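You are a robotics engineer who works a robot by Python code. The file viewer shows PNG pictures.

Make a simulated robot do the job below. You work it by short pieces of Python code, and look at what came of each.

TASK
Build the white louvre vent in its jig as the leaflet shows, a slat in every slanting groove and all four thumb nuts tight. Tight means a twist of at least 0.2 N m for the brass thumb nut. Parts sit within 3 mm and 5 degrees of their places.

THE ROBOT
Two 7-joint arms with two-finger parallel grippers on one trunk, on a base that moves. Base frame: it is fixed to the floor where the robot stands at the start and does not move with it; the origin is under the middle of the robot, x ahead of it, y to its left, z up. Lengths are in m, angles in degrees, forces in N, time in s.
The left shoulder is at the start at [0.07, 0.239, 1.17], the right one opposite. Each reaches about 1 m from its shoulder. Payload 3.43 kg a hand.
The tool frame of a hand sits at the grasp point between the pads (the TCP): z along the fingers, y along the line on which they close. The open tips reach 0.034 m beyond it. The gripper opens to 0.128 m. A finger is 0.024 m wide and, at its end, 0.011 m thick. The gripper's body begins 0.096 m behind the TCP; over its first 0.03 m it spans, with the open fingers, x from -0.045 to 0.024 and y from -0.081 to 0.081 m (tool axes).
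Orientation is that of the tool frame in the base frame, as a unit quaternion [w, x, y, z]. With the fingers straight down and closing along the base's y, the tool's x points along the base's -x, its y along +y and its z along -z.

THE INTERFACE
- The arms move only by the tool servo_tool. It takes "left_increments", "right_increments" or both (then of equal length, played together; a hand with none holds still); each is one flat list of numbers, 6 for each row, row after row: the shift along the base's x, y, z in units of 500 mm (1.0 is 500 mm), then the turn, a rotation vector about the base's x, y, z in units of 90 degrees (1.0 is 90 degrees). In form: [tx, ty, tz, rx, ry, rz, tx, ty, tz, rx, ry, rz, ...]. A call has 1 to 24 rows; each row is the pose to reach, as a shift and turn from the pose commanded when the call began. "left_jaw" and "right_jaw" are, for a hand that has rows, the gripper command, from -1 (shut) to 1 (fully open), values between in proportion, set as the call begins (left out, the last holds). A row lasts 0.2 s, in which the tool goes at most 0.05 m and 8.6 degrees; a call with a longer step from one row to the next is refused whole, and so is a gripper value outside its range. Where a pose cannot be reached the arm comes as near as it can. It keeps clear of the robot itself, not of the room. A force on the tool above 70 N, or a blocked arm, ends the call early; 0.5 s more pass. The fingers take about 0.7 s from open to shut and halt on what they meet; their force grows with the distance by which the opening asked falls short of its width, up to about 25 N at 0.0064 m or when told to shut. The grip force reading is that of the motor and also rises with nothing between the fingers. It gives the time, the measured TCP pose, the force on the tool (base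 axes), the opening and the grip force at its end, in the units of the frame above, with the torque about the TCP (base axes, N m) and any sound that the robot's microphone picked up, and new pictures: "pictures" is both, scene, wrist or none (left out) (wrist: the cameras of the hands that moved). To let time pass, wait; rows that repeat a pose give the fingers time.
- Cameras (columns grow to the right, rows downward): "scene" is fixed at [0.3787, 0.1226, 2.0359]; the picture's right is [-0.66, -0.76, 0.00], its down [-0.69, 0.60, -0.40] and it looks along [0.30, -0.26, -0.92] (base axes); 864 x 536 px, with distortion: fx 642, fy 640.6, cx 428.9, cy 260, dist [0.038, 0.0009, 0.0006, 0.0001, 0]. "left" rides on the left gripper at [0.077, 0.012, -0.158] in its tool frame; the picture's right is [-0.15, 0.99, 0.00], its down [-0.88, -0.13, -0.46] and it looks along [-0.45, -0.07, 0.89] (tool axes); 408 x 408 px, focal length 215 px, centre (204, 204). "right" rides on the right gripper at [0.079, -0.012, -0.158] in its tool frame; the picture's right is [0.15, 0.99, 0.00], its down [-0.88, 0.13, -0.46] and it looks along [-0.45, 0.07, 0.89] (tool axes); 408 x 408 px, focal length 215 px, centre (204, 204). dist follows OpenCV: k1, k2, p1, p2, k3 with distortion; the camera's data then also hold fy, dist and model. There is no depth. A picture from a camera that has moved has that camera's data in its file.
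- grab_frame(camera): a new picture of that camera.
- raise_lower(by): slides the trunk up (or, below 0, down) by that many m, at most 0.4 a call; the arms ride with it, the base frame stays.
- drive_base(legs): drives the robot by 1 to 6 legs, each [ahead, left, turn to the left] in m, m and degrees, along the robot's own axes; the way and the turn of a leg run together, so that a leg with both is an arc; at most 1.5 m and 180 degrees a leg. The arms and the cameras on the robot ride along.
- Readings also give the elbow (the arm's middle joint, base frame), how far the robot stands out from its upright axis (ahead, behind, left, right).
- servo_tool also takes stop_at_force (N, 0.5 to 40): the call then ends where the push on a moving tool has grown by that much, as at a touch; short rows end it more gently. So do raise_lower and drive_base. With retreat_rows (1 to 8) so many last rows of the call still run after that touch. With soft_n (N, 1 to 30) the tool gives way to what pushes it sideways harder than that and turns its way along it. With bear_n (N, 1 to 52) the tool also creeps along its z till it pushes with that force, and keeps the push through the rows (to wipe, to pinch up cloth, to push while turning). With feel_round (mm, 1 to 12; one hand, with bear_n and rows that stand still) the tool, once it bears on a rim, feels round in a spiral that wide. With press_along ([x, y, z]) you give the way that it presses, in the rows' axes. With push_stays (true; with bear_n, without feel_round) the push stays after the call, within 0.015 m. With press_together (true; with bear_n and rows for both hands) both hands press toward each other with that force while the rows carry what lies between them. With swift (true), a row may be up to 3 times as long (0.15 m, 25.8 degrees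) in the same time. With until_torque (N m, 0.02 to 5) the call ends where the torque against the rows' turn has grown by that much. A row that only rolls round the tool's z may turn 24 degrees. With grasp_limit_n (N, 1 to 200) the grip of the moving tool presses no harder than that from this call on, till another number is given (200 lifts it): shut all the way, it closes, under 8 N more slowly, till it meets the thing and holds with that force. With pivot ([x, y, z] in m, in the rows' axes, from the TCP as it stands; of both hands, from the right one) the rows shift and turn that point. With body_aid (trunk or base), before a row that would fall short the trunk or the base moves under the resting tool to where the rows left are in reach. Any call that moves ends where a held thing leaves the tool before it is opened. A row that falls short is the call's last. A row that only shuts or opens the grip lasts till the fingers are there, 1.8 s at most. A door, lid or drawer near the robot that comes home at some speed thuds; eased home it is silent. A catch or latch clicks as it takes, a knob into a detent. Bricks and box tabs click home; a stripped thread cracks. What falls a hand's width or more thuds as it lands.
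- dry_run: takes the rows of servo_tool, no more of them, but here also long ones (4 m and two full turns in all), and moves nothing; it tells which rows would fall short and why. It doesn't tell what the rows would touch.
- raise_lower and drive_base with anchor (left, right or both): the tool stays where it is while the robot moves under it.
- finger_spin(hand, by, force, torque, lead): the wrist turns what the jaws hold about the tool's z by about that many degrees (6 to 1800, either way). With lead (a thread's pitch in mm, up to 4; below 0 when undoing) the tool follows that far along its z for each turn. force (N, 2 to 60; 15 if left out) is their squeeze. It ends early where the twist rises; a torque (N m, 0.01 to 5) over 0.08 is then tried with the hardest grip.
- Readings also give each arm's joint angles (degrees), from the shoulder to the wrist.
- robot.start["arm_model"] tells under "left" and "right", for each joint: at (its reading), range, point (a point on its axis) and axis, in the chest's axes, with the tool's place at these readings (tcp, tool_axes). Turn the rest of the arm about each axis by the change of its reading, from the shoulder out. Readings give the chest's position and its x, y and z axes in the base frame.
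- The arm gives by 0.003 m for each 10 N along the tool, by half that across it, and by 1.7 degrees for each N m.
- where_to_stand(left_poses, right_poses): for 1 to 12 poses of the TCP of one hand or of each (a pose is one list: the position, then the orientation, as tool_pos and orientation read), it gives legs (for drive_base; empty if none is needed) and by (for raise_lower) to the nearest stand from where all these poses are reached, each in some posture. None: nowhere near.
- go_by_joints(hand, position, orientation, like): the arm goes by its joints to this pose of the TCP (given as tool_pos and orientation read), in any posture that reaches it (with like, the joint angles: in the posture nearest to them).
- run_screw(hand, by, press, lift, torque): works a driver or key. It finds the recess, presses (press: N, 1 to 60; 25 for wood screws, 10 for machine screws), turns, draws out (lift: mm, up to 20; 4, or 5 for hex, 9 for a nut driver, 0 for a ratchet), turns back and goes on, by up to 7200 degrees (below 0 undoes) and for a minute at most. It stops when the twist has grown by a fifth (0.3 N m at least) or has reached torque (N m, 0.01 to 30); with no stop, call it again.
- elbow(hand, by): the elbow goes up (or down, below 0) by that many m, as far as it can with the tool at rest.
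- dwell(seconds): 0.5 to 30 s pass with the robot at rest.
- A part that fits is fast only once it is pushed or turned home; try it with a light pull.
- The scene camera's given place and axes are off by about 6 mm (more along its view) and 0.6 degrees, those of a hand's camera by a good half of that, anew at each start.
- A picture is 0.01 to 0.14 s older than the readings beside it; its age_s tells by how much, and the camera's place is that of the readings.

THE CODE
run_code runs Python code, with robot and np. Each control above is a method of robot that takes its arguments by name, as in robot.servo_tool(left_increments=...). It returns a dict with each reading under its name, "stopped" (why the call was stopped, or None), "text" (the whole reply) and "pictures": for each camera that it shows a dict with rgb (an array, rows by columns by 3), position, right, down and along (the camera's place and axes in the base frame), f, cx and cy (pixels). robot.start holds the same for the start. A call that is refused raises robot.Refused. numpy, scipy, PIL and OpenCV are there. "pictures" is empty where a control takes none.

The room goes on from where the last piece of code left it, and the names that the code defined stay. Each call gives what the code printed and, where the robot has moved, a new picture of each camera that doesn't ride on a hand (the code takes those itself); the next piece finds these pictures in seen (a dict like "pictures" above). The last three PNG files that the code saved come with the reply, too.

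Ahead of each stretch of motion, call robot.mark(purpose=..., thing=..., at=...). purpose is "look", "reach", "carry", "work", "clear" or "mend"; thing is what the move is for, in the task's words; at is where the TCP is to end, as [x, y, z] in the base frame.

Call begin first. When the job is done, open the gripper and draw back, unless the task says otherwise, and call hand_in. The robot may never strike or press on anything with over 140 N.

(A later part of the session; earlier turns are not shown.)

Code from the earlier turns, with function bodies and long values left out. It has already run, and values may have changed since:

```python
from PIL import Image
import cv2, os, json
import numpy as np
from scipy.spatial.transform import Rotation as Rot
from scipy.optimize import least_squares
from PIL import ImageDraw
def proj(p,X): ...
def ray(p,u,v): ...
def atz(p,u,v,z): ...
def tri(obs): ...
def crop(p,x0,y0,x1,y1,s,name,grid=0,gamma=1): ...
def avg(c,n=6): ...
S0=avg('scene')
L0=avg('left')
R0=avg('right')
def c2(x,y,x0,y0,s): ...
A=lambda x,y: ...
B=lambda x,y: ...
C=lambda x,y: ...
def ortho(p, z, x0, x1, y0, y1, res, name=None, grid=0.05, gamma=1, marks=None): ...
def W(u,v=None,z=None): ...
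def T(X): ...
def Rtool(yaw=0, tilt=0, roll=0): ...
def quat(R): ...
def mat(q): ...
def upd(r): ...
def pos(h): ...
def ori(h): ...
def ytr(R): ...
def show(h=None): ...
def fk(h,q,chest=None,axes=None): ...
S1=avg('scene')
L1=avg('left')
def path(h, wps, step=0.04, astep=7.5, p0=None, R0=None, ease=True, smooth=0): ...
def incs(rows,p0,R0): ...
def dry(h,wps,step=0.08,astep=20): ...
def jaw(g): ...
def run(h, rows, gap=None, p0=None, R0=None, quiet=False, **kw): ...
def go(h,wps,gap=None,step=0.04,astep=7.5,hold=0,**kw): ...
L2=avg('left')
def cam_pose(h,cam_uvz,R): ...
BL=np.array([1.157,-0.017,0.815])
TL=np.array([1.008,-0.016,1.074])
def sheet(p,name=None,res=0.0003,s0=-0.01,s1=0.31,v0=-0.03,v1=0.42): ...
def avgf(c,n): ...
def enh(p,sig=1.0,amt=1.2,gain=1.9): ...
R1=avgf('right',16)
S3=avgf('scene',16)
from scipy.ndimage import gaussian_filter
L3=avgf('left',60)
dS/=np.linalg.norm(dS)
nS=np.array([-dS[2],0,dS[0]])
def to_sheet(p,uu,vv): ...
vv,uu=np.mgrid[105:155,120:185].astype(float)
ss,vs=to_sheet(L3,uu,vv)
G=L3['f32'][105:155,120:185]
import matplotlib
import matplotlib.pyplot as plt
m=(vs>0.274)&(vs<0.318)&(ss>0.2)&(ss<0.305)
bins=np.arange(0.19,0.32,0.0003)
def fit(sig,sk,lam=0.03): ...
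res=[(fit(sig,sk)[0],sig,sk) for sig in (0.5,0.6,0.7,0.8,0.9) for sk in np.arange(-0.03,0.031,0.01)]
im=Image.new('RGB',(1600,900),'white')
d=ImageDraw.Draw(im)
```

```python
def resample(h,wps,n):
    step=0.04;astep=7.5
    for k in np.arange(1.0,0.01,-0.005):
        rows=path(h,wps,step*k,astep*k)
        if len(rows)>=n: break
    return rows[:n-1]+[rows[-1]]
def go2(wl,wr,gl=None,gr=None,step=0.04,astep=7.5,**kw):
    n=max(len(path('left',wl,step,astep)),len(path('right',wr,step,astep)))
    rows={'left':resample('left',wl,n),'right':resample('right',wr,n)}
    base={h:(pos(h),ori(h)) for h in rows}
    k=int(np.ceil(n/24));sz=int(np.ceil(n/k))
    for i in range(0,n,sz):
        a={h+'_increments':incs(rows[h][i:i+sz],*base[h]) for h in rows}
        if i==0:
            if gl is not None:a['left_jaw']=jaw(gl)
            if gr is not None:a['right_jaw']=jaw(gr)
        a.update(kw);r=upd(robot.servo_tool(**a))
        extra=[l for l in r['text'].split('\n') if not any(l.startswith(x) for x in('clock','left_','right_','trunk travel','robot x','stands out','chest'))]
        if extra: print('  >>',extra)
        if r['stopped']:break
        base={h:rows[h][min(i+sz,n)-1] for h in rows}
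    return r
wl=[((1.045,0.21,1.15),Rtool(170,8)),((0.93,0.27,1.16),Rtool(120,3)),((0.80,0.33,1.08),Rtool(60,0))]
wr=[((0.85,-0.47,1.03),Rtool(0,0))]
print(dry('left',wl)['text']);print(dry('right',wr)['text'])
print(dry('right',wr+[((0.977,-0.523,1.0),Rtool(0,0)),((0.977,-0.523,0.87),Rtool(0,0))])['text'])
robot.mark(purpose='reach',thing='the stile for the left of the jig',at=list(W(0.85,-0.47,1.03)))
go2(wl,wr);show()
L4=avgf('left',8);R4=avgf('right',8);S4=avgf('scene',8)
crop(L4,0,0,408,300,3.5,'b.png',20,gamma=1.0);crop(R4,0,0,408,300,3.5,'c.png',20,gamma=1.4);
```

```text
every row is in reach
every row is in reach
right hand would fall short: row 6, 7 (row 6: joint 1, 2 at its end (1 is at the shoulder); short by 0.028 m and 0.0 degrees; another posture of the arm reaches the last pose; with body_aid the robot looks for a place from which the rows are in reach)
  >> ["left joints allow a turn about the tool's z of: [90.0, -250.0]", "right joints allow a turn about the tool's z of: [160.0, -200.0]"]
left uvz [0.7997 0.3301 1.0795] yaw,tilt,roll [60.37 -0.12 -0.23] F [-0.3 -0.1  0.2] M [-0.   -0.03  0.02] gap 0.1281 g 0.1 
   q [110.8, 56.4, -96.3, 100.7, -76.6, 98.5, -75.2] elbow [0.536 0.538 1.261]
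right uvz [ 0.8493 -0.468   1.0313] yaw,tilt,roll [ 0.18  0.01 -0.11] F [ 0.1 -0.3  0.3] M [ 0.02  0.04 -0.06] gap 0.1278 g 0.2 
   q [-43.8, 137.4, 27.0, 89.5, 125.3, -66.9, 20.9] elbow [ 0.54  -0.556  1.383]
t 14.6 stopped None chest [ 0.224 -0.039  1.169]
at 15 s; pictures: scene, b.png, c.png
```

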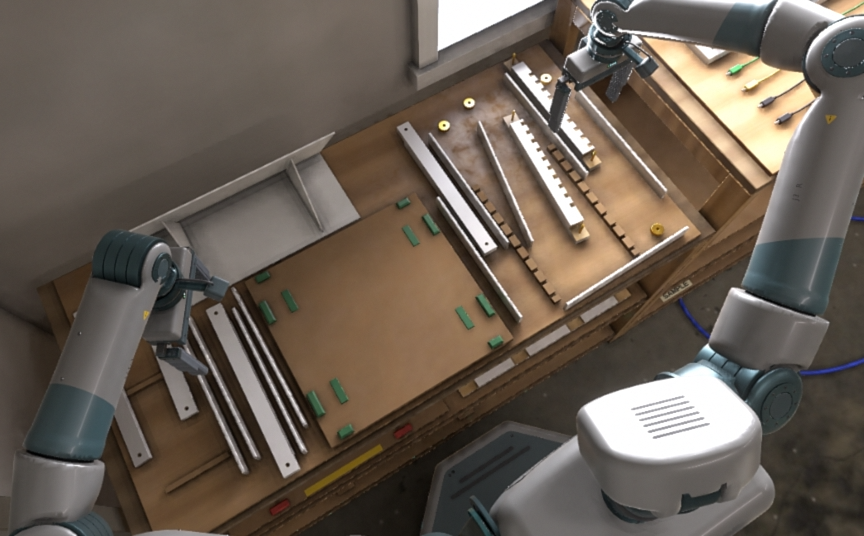

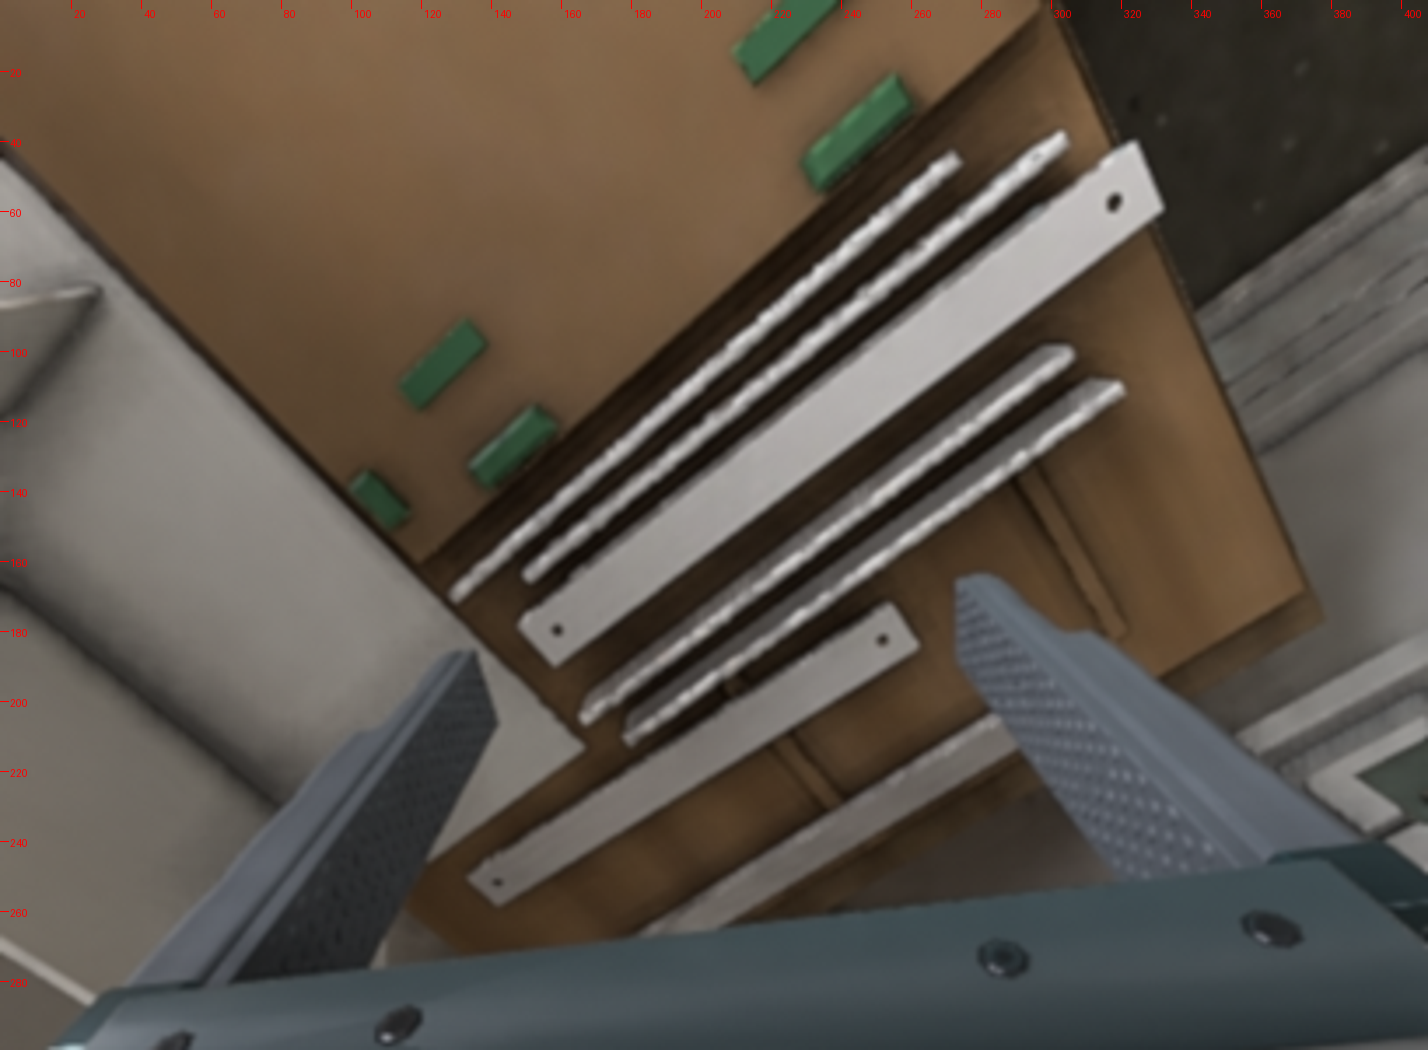

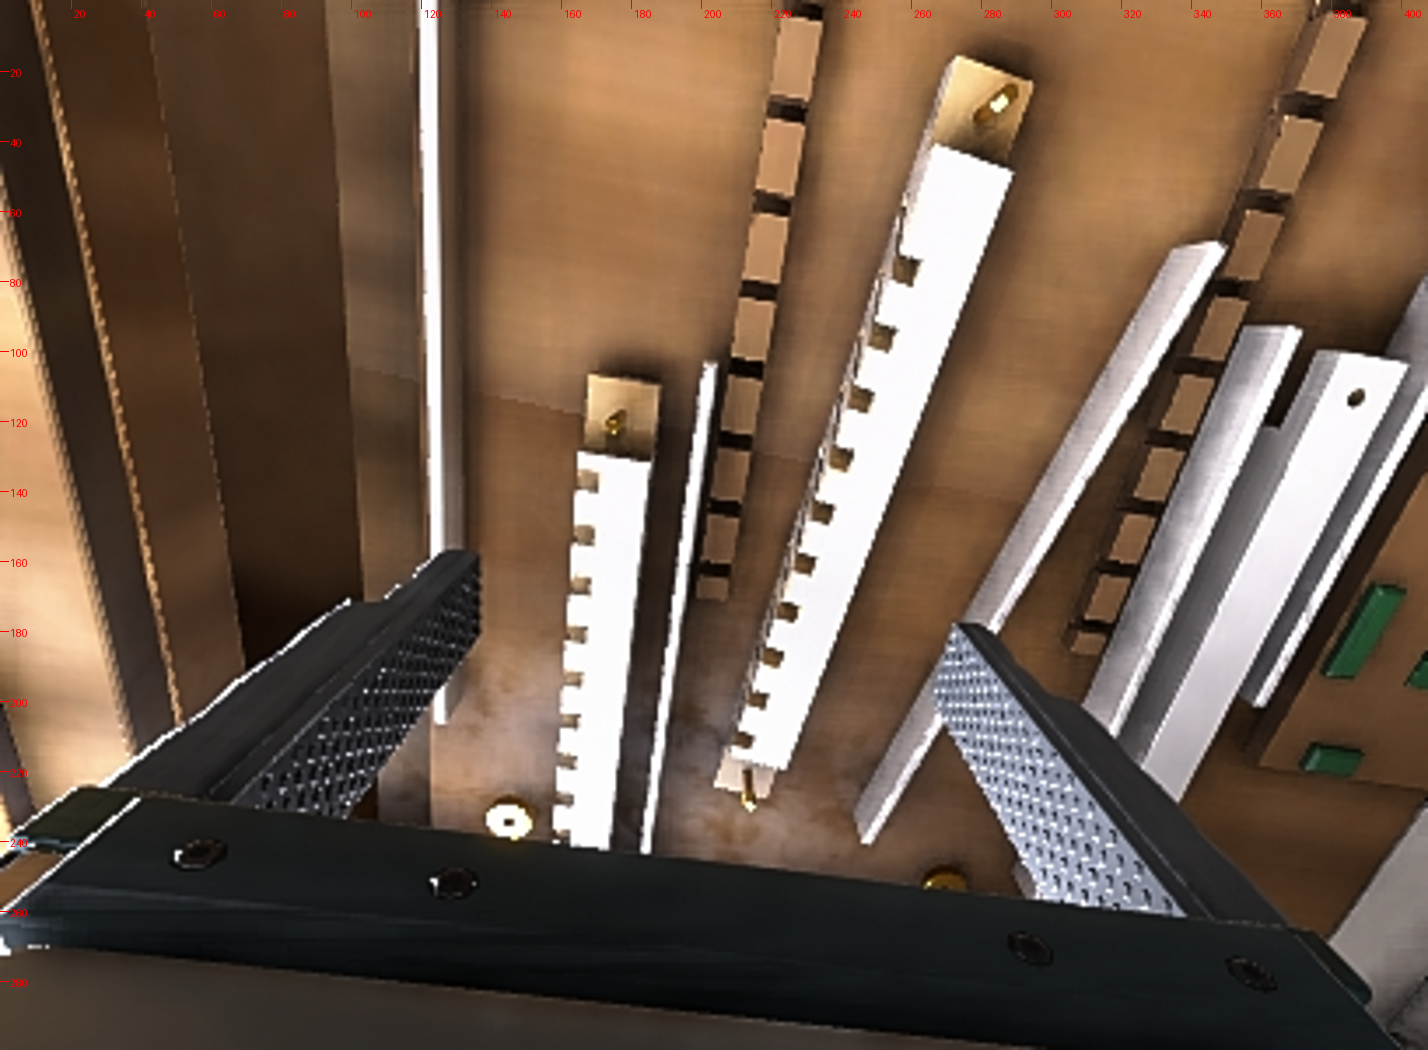

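```python
def tag(p,h,tp=None,tR=None):
    # recover the tool pose from the camera's data
    p['hand']=h;return p
for p in (L0,L1,L2,L3,L4):p['hand']='left'
for p in (R0,R1,R4):p['hand']='right'
for p in (S0,S1,S3,S4):p['hand']='scene'
def camR(p):
    M=np.stack([p['right'],p['down'],p['along']],1);u,s,vt=np.linalg.svd(M);return u@vt
CAL={'scene':np.zeros(6),'left':np.zeros(6),'right':np.zeros(6)}
def cal(p,C=None):
    C=CAL if C is None else C
    c=C[p['hand']];R=camR(p);q=dict(p);q['position']=p['position']+R@c[:3]
    R=R@Rot.from_rotvec(c[3:6]).as_matrix();q['right'],q['down'],q['along']=R.T;return q
def gray(p): return (p['f32'] if 'f32' in p else p['rgb'].astype(np.float32)).mean(2)
def dark(p,u,v,r=3.0):
    g=gray(p)
    for it in range(4):
        iu,iv=int(round(u)),int(round(v));n=int(np.ceil(r))+1
        if iu-n<0 or iv-n<0 or iu+n>=g.shape[1] or iv+n>=g.shape[0]: return None
        w=g[iv-n:iv+n+1,iu-n:iu+n+1];yy,xx=np.mgrid[iv-n:iv+n+1,iu-n:iu+n+1]
        d=np.hypot(xx-u,yy-v);m=d<=r
        bg=np.percentile(w[m],70);k=np.clip(bg-w-0.15*(bg-w[m].min()),0,None)*m
        if k.sum()==0:return None
        u,v=(k*xx).sum()/k.sum(),(k*yy).sum()/k.sum()
    return np.array([u,v])
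def green(p,u,v):
    f=(p['f32'] if 'f32' in p else p['rgb'].astype(np.float32));g=(f[...,1]-f[...,0])
    lab=cv2.connectedComponents((g>0).astype(np.uint8))[1];k=lab[int(round(v)),int(round(u))]
    if k==0:return None
    m=cv2.dilate((lab==k).astype(np.uint8),np.ones((5,5)))>0
    ring=(cv2.dilate(m.astype(np.uint8),np.ones((3,3)))>0)&~m
    lo=np.median(g[ring]);hi=np.percentile(g[lab==k],70)
    w=np.clip(((g-lo)/(hi-lo)-0.25)/0.5,0,1)*m;yy,xx=np.indices(g.shape)
    return np.array([(w*xx).sum()/w.sum(),(w*yy).sum()/w.sum()])
F35=lambda x,y:c2(x,y,0,0,3.5)
OBS=[]
def ob(name,p,kind,uv):
    q=uv if kind=='m' else (dark(p,*uv) if kind=='d' else green(p,*uv))
    if q is None: print('lost',name);return
    if np.linalg.norm(np.array(q)-uv)>2: print('far',name,p['hand'],q,uv)
    OBS.append((name,p,np.array(q,float)))
ob('railR_n',S0,'d',A(533,1069));ob('railR_n',L1,'d',F35(543,472));ob('railR_n',R4,'d',F35(1356,397))
ob('railR_f',S0,'d',A(129,496));ob('railR_f',L1,'d',F35(645,901))
ob('nut1',S0,'d',A(321,477));ob('nut1',L1,'d',F35(537,874))
ob('nut2',S0,'d',A(446,363));ob('nut2',L1,'d',F35(447,908))
ob('nut3',S0,'d',A(831,240));ob('nut3',R4,'d',F35(508,821))
ob('nut4',S0,'d',A(1388,993));ob('nut4',R1,'d',F35(631,427))
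ob('railL_f',S0,'d',B(744,772));ob('railL_f',L4,'d',F35(557,630));ob('railL_f',L2,'d',F35(722,804));ob('railL_f',L1,'d',F35(1418,586))
ob('railL_n',S4,'d',(289,467));ob('railL_n',L4,'d',F35(1114,202));ob('railL_n',L0,'d',C(1390,156))
ob('cov2_n',S0,'d',B(626,1154));ob('cov2_n',L4,'d',F35(882,640))
ob('cov2_f',S0,'d',B(410,624));ob('cov2_f',L4,'d',F35(497,882));ob('cov2_f',L3,'d',F35(154,668))
ob('iRf',S4,'g',A(153,1028));ob('iRf',L0,'g',C(645,551));ob('iRf',L1,'g',F35(764,600));ob('iRf',L2,'g',F35(952,209))
ob('iLf',S4,'g',B(1039,724));ob('iLf',L0,'g',C(1050,557));ob('iLf',L1,'g',F35(1202,540));ob('iLf',L2,'g',F35(822,657));ob('iLf',L4,'g',F35(442,363))
ob('iRn',S4,'g',(464,317));ob('iRn',L0,'g',C(621,262));ob('iRn',L1,'g',F35(719,226));ob('iRn',L2,'g',F35(1308,293));ob('iRn',R1,'g',F35(1324,605))
ob('iLn',S4,'g',(339,390));ob('iLn',L1,'g',F35(1262,134))
def BA(obs,fixz={}):
    names=sorted(set(o[0] for o in obs));names=[n for n in names if sum(o[0]==n for o in obs)>1]
    obs=[o for o in obs if o[0] in names]
    X0=[tri([(cal(p),*uv) for n,p,uv in obs if n==k])[0] for k in names]
    def unpack(x): return {'scene':x[0:6],'left':x[6:12],'right':x[12:18]},dict(zip(names,x[18:].reshape(-1,3)))
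    sg=np.array([.005,.005,.01,.008,.008,.008]+[.003]*3+[.005]*3+[.003]*3+[.005]*3)
    def f(x):
        C_,X=unpack(x);cache={}
        r=[]
        for n,p,uv in obs:
            if id(p) not in cache:cache[id(p)]=cal(p,C_)
            r+=list((proj(cache[id(p)],X[n])[0]-uv)/(0.2 if p['hand']=='scene' else 0.35))
        return np.r_[r,x[:18]/sg]
    s=least_squares(f,np.r_[CAL['scene'],CAL['left'],CAL['right'],np.ravel(X0)],loss='soft_l1',f_scale=2,x_scale=0.001)
    C_,X=unpack(s.x)
    return C_,X,[(n,p['hand'],np.round(proj(cal(p,C_),X[n])[0]-uv,2)) for n,p,uv in obs]
C_,X,res=BA(OBS)
for k in C_:print(k,np.round(C_[k][:3]*1000,1),np.round(np.degrees(C_[k][3:]),2))
for k in X:print(k,np.round(T(X[k]),4),[(r[1][0],list(r[2])) for r in res if r[0]==k].__repr__().replace('np.float64',''))
```

```text
far nut2 left [127.45943022 263.65424168] (127.21428571428571, 258.92857142857144)
lost railL_f
far railL_n scene [287.25769666 464.39324629] (289, 467)
scene [ 1.7 -0.9 -2.3] [-0.02 -0.06 -0.39]
left [ 2.4 -1.3  3.2] [-0.11 -0.06 -0.25]
right [-1.1  8.6  0.3] [-0.53 -0.07 -0.07]
cov2_f [1.0473 0.4342 0.8752] [('s', [(-0.03), (-0.07)]), ('l', [(0.79), (5.94)]), ('l', [(41.93), (-0.06)])]
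cov2_n [0.7732 0.4536 0.8256] [('s', [(-0.01), (-0.0)]), ('l', [(-0.0), (-0.02)])]
iLf [0.8668 0.1976 0.825 ] [('s', [(0.07), (0.06)]), ('l', [(0.02), (-0.25)]), ('l', [(0.27), (0.04)]), ('l', [(-0.6), (0.07)]), ('l', [(-0.18), (-0.12)])]
iLn [0.6568 0.1969 0.8239] [('s', [(0.08), (0.05)]), ('l', [(0.16), (0.21)])]
iRf [ 0.8669 -0.0825  0.8286] [('s', [(0.14), (-0.02)]), ('l', [(-0.07), (0.02)]), ('l', [(0.22), (0.02)]), ('l', [(-0.14), (0.16)])]
iRn [ 0.6574 -0.0836  0.8272] [('s', [(-0.01), (-0.03)]), ('l', [(-0.31), (-0.1)]), ('l', [(0.11), (-0.07)]), ('l', [(-0.1), (0.08)]), ('r', [(0.0), (0.0)])]
nut1 [ 1.0607 -0.2816  0.8389] [('s', [(-0.0), (0.0)]), ('l', [(-0.02), (0.0)])]
nut2 [ 1.0515 -0.3378  0.8929] [('s', [(-0.23), (0.0)]), ('l', [(-1.52), (-0.24)])]
nut3 [ 1.0637 -0.5653  0.8175] [('s', [(0.0), (0.03)]), ('r', [(-0.03), (0.07)])]
nut4 [ 0.6169 -0.5341  0.8269] [('s', [(0.02), (0.02)]), ('r', [(0.0), (0.08)])]
railL_f [0.911  0.3315 0.8412] [('s', [(0.04), (-0.0)]), ('l', [(0.08), (-0.08)]), ('l', [(-0.27), (0.18)])]
railL_n [0.5836 0.336  0.8376] [('s', [(-0.08), (0.03)]), ('l', [(-0.3), (-0.26)]), ('l', [(0.18), (-0.09)])]
railR_f [ 1.0924 -0.2016  0.8435] [('s', [(0.05), (-0.07)]), ('l', [(0.28), (-0.2)])]
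railR_n [ 0.7664 -0.2043  0.8395] [('s', [(-0.07), (0.01)]), ('l', [(-0.19), (-0.03)]), ('r', [(-0.0), (-0.01)])]
at 15 s; pictures: none, as the robot has not moved
```

```python
def dark(p,u,v,r=2.6):
    g=gray(p);iu,iv=int(round(u)),int(round(v));n=int(np.ceil(r))+1
    if iu-n<0 or iv-n<0 or iu+n>=g.shape[1] or iv+n>=g.shape[0]: return None
    w=g[iv-n:iv+n+1,iu-n:iu+n+1];yy,xx=np.mgrid[iv-n:iv+n+1,iu-n:iu+n+1]
    m=np.hypot(xx-u,yy-v)<=r;x=xx[m];y=yy[m];z=w[m]
    def f(a): return a[2]+a[5]*(x-u)+a[6]*(y-v)-a[3]*np.exp(-(((x-a[0])**2+(y-a[1])**2)/(2*a[4]**2))**1.3)-z
    s=least_squares(f,[u,v,z.max(),z.max()-z.min(),1.0,0,0],bounds=([u-1.5,v-1.5,0,0,0.4,-3,-3],[u+1.5,v+1.5,400,400,r,3,3]))
    return s.x[:2]
crop(L2,115,150,295,225,9,'a.png',10,gamma=0.8)
crop(R1,110,145,290,220,9,'b.png',10,gamma=0.8)
crop(L4,115,150,295,225,9,'c.png',10,gamma=0.8)
def camtool(h):
    p={'left':L1,'right':R1}[h]
    return p
# camera in tool axes from the present readings
MNT={}
for h,p in (('left',L4),('right',R4)):
    Rm=ori(h).T@camR(p);t=ori(h).T@(p['position']-pos(h));MNT[h]=(t,Rm);print(h,t,Rm.T.round(4))
    q={'position':t,'right':Rm[:,0],'down':Rm[:,1],'along':Rm[:,2],'f':p['f'],'cx':204,'cy':204}
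    print(proj(q,[[x,y,0.034] for y in(-.064,.064) for x in(.012,-.012)]).round(1))
```

```text
left [ 0.07779788  0.01076641 -0.15735483] [[-1.477e-01  9.890e-01  1.000e-04]
 [-8.801e-01 -1.314e-01 -4.562e-01]
 [-4.512e-01 -6.740e-02  8.899e-01]]
[[136.5 183.4]
 [143.5 205.5]
 [272.4 164.1]
 [272.5 188.1]]
right [ 0.07816692 -0.01230817 -0.15738876] [[ 1.470e-01  9.891e-01  7.000e-04]
 [-8.813e-01  1.313e-01 -4.540e-01]
 [-4.491e-01  6.610e-02  8.910e-01]]
[[137.5 165.3]
 [137.3 189.3]
 [273.1 184.5]
 [266.2 206.6]]
at 15 s; pictures: a.png, b.png, c.png
```

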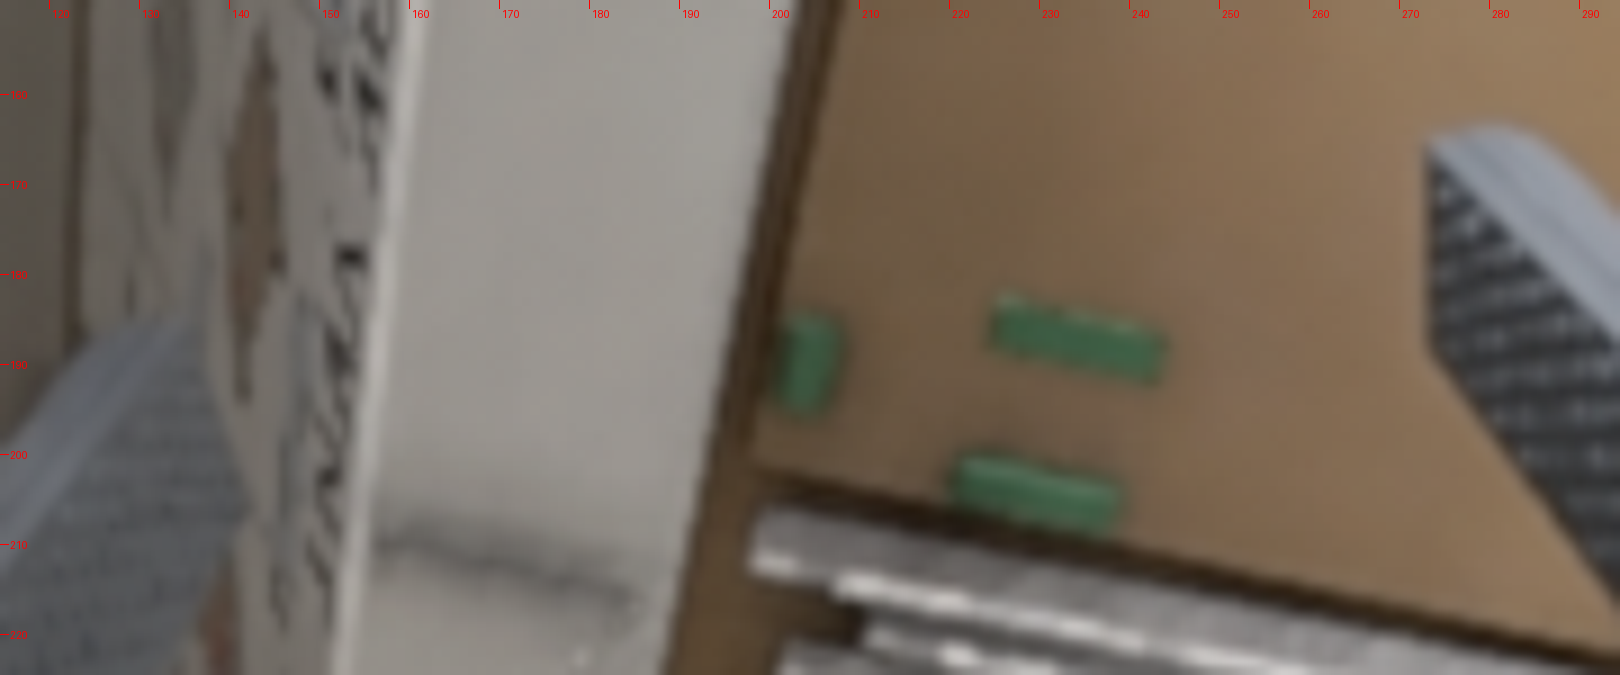

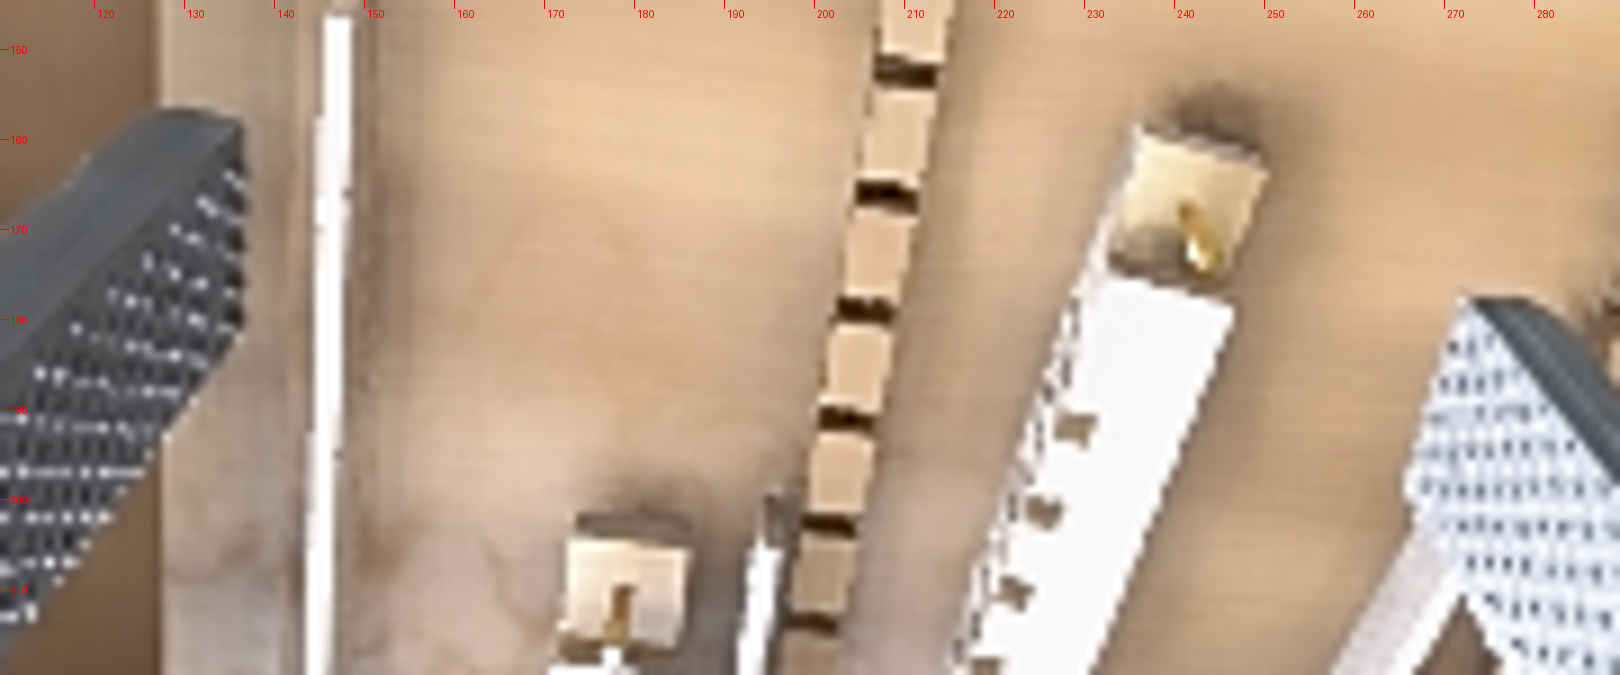

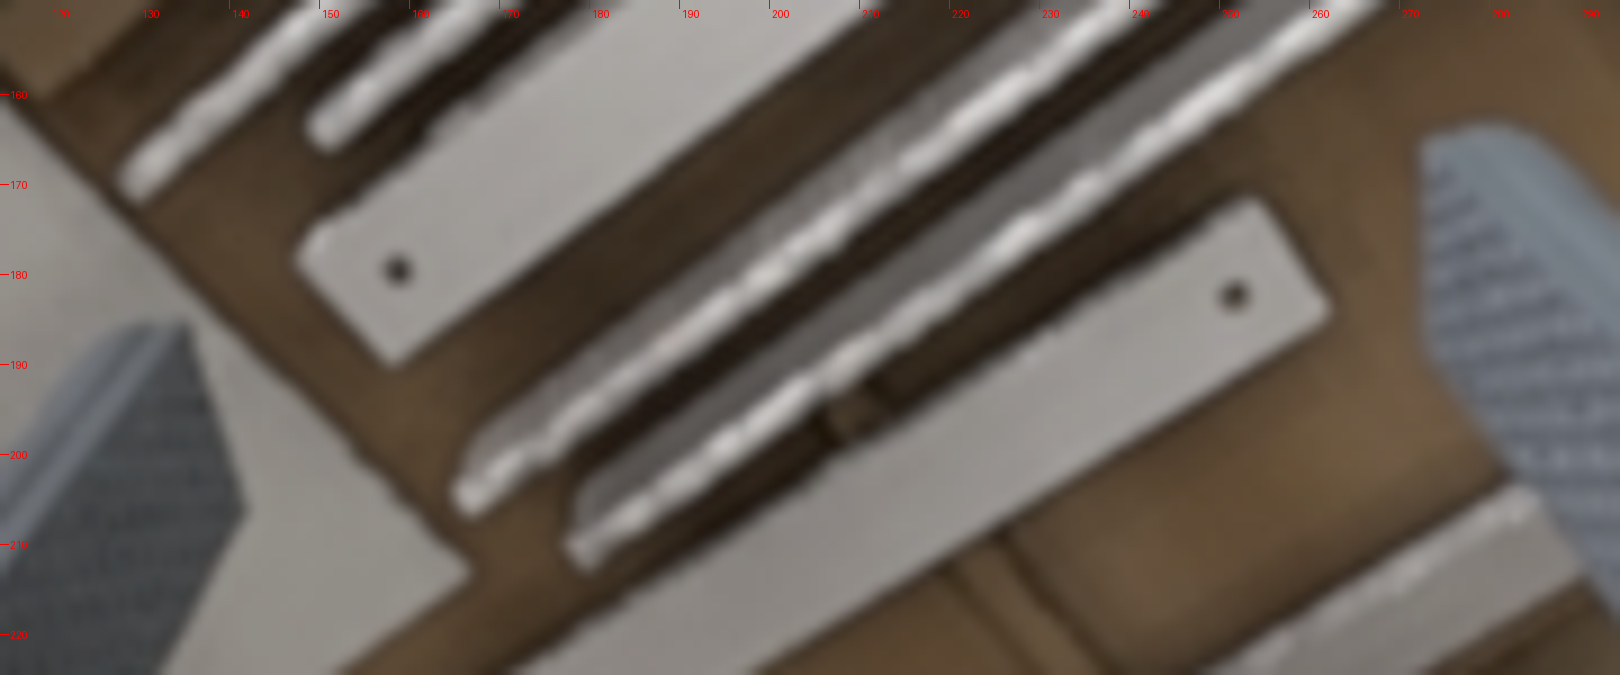

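```python
def mount(h):
    sg=1 if h=='left' else -1
    a=np.radians(8.47)*sg;b=np.radians(27.0)
    right=np.array([-np.sin(a),np.cos(a),0]);along=np.array([-np.cos(a)*np.sin(b),-np.sin(a)*np.sin(b),np.cos(b)])
    return np.array([0.078,0.0116*sg,-0.1575]),np.stack([right,np.cross(along,right),along],1)
def toolof(p):
    t,Rm=mount(p['hand']);R=camR(p)@Rm.T;return p['position']-R@t,R
np.set_printoptions(suppress=True,linewidth=160)
for p,rd in ((L0,T([0.5611,-0.0679,1.1473])),(L1,(0.7821,-0.1044,1.1492)),(L2,(0.9394,0.08,1.1902)),(L3,(1.0618,0.2079,1.0858)),(L4,(0.7997,0.3301,1.0795)),(R0,T([0.4057,-0.4466,1.1293])),(R1,(0.6278,-0.4833,1.1287)),(R4,(0.8493,-0.468,1.0313))):
    t,R=toolof(p);print(p['hand'],T(t).round(4),((T(t)-rd)*1000).round(1),ytr(R))
r=robot.grab_frame(camera='left');print(r['text'],r['taken'])
print(L4['position'],r['pictures']['left']['position'])
```

```text
left [0.5655 0.0276 1.1481] [ 1.  -0.   0.8] [9.78 0.01 0.01]
left [ 0.7826 -0.105   1.1491] [ 0.5 -0.6 -0.1] [0.24 0.09 0.08]
left [0.9396 0.0789 1.191 ] [ 0.2 -1.1  0.8] [109.98   4.87   0.19]
left [1.0624 0.2079 1.0881] [0.6 0.  2.3] [-179.93    8.95    0.24]
left [0.8008 0.3301 1.0796] [1.1 0.  0.1] [60.35 -0.03 -0.12]
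right [ 0.4755 -0.3711  1.1287] [ 0.3  0.8 -0.6] [ 9.73 -0.02  0.03]
right [ 0.6274 -0.4829  1.1275] [-0.4  0.4 -1.2] [ 0.21 -0.08  0.17]
right [ 0.8491 -0.4688  1.0312] [-0.2 -0.8 -0.1] [ 0.17  0.01 -0.15]
taken 
[0.7867 0.1378 1.2372] [0.7867 0.1378 1.2372]
at 15 s; pictures: none, as the robot has not moved
```

```python
OBS=[]
ob('railR_n',S0,'d',A(533,1069));ob('railR_n',L1,'d',F35(543,472));ob('railR_n',R4,'d',F35(1356,397))
ob('railR_f',S0,'d',A(129,496));ob('railR_f',L1,'d',F35(645,901))
ob('nut1',S0,'d',A(321,477));ob('nut1',L1,'d',F35(537,874))
ob('nut2',S0,'d',A(446,363));ob('nut2',L1,'d',F35(447,908))
ob('nut3',S0,'d',A(831,240));ob('nut3',R4,'d',F35(508,821))
ob('nut4',S0,'d',A(1388,993));ob('nut4',R1,'d',F35(631,427))
ob('railL_f',S0,'d',B(744,772));ob('railL_f',L4,'d',F35(557,630));ob('railL_f',L2,'d',F35(722,804))
ob('railL_n',S4,'d',(287.3,464.4));ob('railL_n',L4,'d',F35(1114,202));ob('railL_n',L0,'d',C(1390,156))
ob('cov2_n',S0,'d',B(626,1154));ob('cov2_n',L4,'d',F35(882,640))
ob('cov2_f',S0,'d',B(410,624));ob('cov2_f',L4,'d',F35(497,882))
ob('cov1_f',S0,'d',B(208,782));ob('cov1_f',L3,'d',F35(154,668))
ob('iRf',S4,'g',A(153,1028));ob('iRf',L0,'g',C(645,551));ob('iRf',L1,'g',F35(764,600));ob('iRf',L2,'g',F35(952,209))
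ob('iLf',S4,'g',B(1039,724));ob('iLf',L0,'g',C(1050,557));ob('iLf',L1,'g',F35(1202,540));ob('iLf',L2,'g',F35(822,657));ob('iLf',L4,'g',F35(442,363))
ob('iRn',S4,'g',(464,317));ob('iRn',L0,'g',C(621,262));ob('iRn',L1,'g',F35(719,226));ob('iRn',L2,'g',F35(1308,293));ob('iRn',R1,'g',F35(1324,605))
ob('iLn',S4,'g',(339,390));ob('iLn',L1,'g',F35(1262,134))
# notches of the stiles (centres of the dark mouths) 
TIPS={'left':[((.012,.064),(272.3,164.8)),((-.012,.064),(272.6,188.0)),((.012,-.064),(135.5,185.0)),((-.012,-.064),(141.9,206.2))],
      'right':[((.012,-.064),(136.5,158.2)),((-.012,-.064),(136.4,181.5)),((.012,.064),(272.3,177.3)),((-.012,.064),(265.2,199.0))]}
def toolcam(h,C_=None):
    t,Rm=mount(h);return cal({'hand':h,'position':t,'right':Rm[:,0],'down':Rm[:,1],'along':Rm[:,2],'f':215.4,'cx':204.,'cy':204.},C_)
def cal(p,C=None,dv=None):
    C=CAL if C is None else C
    c=C[p['hand']];R=camR(p);q=dict(p);dv=p.get('dv') if dv is None else dv
    q['position']=p['position']+R@c[:3]
    R=R@Rot.from_rotvec(c[3:6]).as_matrix()
    if dv is not None: q['position']=q['position']+dv[:3];R=Rot.from_rotvec(dv[3:]).as_matrix()@R
    q['right'],q['down'],q['along']=R.T;return q
def BA(obs,extra=None):
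    names=sorted(set(o[0] for o in obs));names=[n for n in names if sum(o[0]==n for o in obs)>1]
    obs=[o for o in obs if o[0] in names]
    views=[];[views.append(p) for n,p,uv in obs if p['hand']!='scene' and not any(p is q for q in views)]
    vi={id(p):i for i,p in enumerate(views)};nv=len(views)
    X0=[tri([(cal(p),*uv) for n,p,uv in obs if n==k])[0] for k in names]
    def unpack(x): return {'scene':x[0:6],'left':x[6:12],'right':x[12:18]},x[18:18+6*nv].reshape(-1,6),dict(zip(names,x[18+6*nv:].reshape(-1,3)))
    sg=np.array([.005,.005,.01,.008,.008,.008]+[.003]*3+[.005]*3+[.003]*3+[.005]*3)
    sv=np.array([.0006]*3+[.0012]*3)
    def f(x):
        C_,DV,X=unpack(x);cache={};r=[]
        for n,p,uv in obs:
            if id(p) not in cache:cache[id(p)]=cal(p,C_,DV[vi[id(p)]] if id(p) in vi else None)
            r+=list((proj(cache[id(p)],X[n])[0]-uv)/(0.15 if p['hand']=='scene' else 0.2))
        for h in TIPS:
            r+=list((proj(toolcam(h,C_),[(a[0],a[1],0.034) for a,b in TIPS[h]])-[b for a,b in TIPS[h]]).ravel()/0.5)
        if extra: r+=list(extra(X))
        return np.r_[r,x[:18]/sg,(DV/sv).ravel()]
    s=least_squares(f,np.r_[CAL['scene'],CAL['left'],CAL['right'],np.zeros(6*nv),np.ravel(X0)],loss='soft_l1',f_scale=2.5,x_scale=0.001)
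    C_,DV,X=unpack(s.x)
    for p,d in zip(views,DV):p['dv']=d.copy()
    for k in C_:CAL[k]=C_[k].copy()
    for k in C_:print(k,np.round(C_[k][:3]*1000,1),np.round(np.degrees(C_[k][3:]),2))
    for k in X:print(k,np.round(T(X[k]),4),' '.join('%s%.1f'%(p['hand'][0],np.linalg.norm(proj(cal(p),X[n])[0]-uv)) for n,p,uv in obs if n==k))
    print('view shifts mm',np.round(DV[:,:3]*1000,1).tolist())
    for h in TIPS:print(h,(proj(toolcam(h),[(a[0],a[1],0.034) for a,b in TIPS[h]])-[b for a,b in TIPS[h]]).round(1).tolist())
    return X
def level(X):
    r=[]
    for g in (['iRf','iLf','iRn','iLn'],['railR_n','railR_f','railL_f','railL_n'],['nut1','nut2','nut3','nut4']):
        z=np.array([X[k][2] for k in g]);r+=list((z-z.mean())/0.0002)
    return r
XB=BA(OBS,level)
```

```text
scene [ 4.   2.8 -1.4] [ 0.12 -0.1  -0.03]
left [-0.6  0.3  2.3] [0.13 0.11 0.12]
right [ 0.7  4.4 -0.8] [-0.69 -0.18  0.07]
cov1_f [1.0521 0.5568 0.8229] s0.0 l0.0
cov2_f [1.0868 0.4453 0.8136] s0.0 l0.1
cov2_n [0.7744 0.4519 0.828 ] s0.0 l0.0
iLf [0.8668 0.1963 0.827 ] s0.0 l0.1 l0.0 l0.1 l0.1
iLn [0.6565 0.1967 0.827 ] s0.0 l0.0
iRf [ 0.8664 -0.0838  0.827 ] s0.1 l0.1 l0.1 l0.0
iRn [ 0.656  -0.0835  0.8271] s0.1 l0.1 l0.1 l0.1 r0.1
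nut1 [ 1.0672 -0.2896  0.8243] s0.0 l0.0
nut2 [ 1.0906 -0.3717  0.8243] s0.1 l0.2
nut3 [ 1.0557 -0.563   0.8243] s0.1 r0.1
nut4 [ 0.6138 -0.534   0.8243] s0.1 r0.1
railL_f [0.9127 0.33   0.8407] s0.0 l0.1 l0.1
railL_n [0.5842 0.3356 0.8407] s0.1 l0.1 l0.1
railR_f [ 1.0924 -0.205   0.8407] s0.0 l0.1
railR_n [ 0.7642 -0.2042  0.8407] s0.1 l0.1 r0.0
view shifts mm [[-0.2, 0.1, -0.3], [0.2, 0.1, 0.1], [-0.1, -0.3, 0.1], [0.2, -0.2, 0.2], [0.1, 0.1, -0.4], [-0.1, 0.3, 0.2], [-0.1, -0.1, -0.1]]
left [[0.0, -0.2], [-0.1, 0.8], [-0.3, -0.7], [0.3, 0.4]]
right [[0.1, -0.4], [0.2, 0.5], [-0.2, -0.3], [-0.0, 0.3]]
at 15 s; pictures: none, as the robot has not moved
```

```python
def orthoT(p,z,u0,u1,v0,v1,res,gamma=1,grid=0.01,lab=2):
    q=cal(p);Wd=int(round((v1-v0)/res));H=int(round((u1-u0)/res))
    vs_=v1-(np.arange(Wd)+.5)*res;us=u1-(np.arange(H)+.5)*res
    Uu,Vv=np.meshgrid(us,vs_,indexing='ij')
    uv=proj(q,W(np.stack([Uu.ravel(),Vv.ravel(),np.full(Uu.size,z)],-1))).astype(np.float32)
    rgb=p['rgb']
    if gamma!=1: rgb=(255*(rgb/255.)**gamma).astype(np.uint8)
    im=Image.fromarray(cv2.remap(rgb,uv[:,0].reshape(H,Wd),uv[:,1].reshape(H,Wd),cv2.INTER_CUBIC));d=ImageDraw.Draw(im,'RGBA')
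    for k in range(int(np.ceil(u0/grid)),int(u1/grid)+1):
        y=(u1-k*grid)/res-.5;d.line([(0,y),(Wd,y)],fill=(0,200,255,70 if k%lab==0 else 30))
        if k%lab==0:d.text((2,y+1),'%.3f'%(k*grid),fill=(255,0,0))
    for k in range(int(np.ceil(v0/grid)),int(np.floor(v1/grid))+1):
        x=(v1-k*grid)/res-.5;d.line([(x,0),(x,H)],fill=(0,200,255,70 if k%lab==0 else 30))
        if k%lab==0:d.text((x+2,2),'%.3f'%(k*grid),fill=(255,0,0))
    return im
def hcat(ims,name):
    im=Image.new('RGB',(sum(i.width for i in ims),max(i.height for i in ims)));x=0
    for i in ims:im.paste(i,(x,0));x+=i.width
    im.save(name)
hcat([orthoT(p,0.8407,0.66,1.16,-0.62,-0.36,0.0004,1.4) for p in (S3,R4,L1)],'a.png')
hcat([orthoT(p,0.8407,0.55,1.12,0.16,0.48,0.0005,0.9) for p in (S4,L4)],'b.png')
```

```text
at 15 s; pictures: a.png, b.png
```

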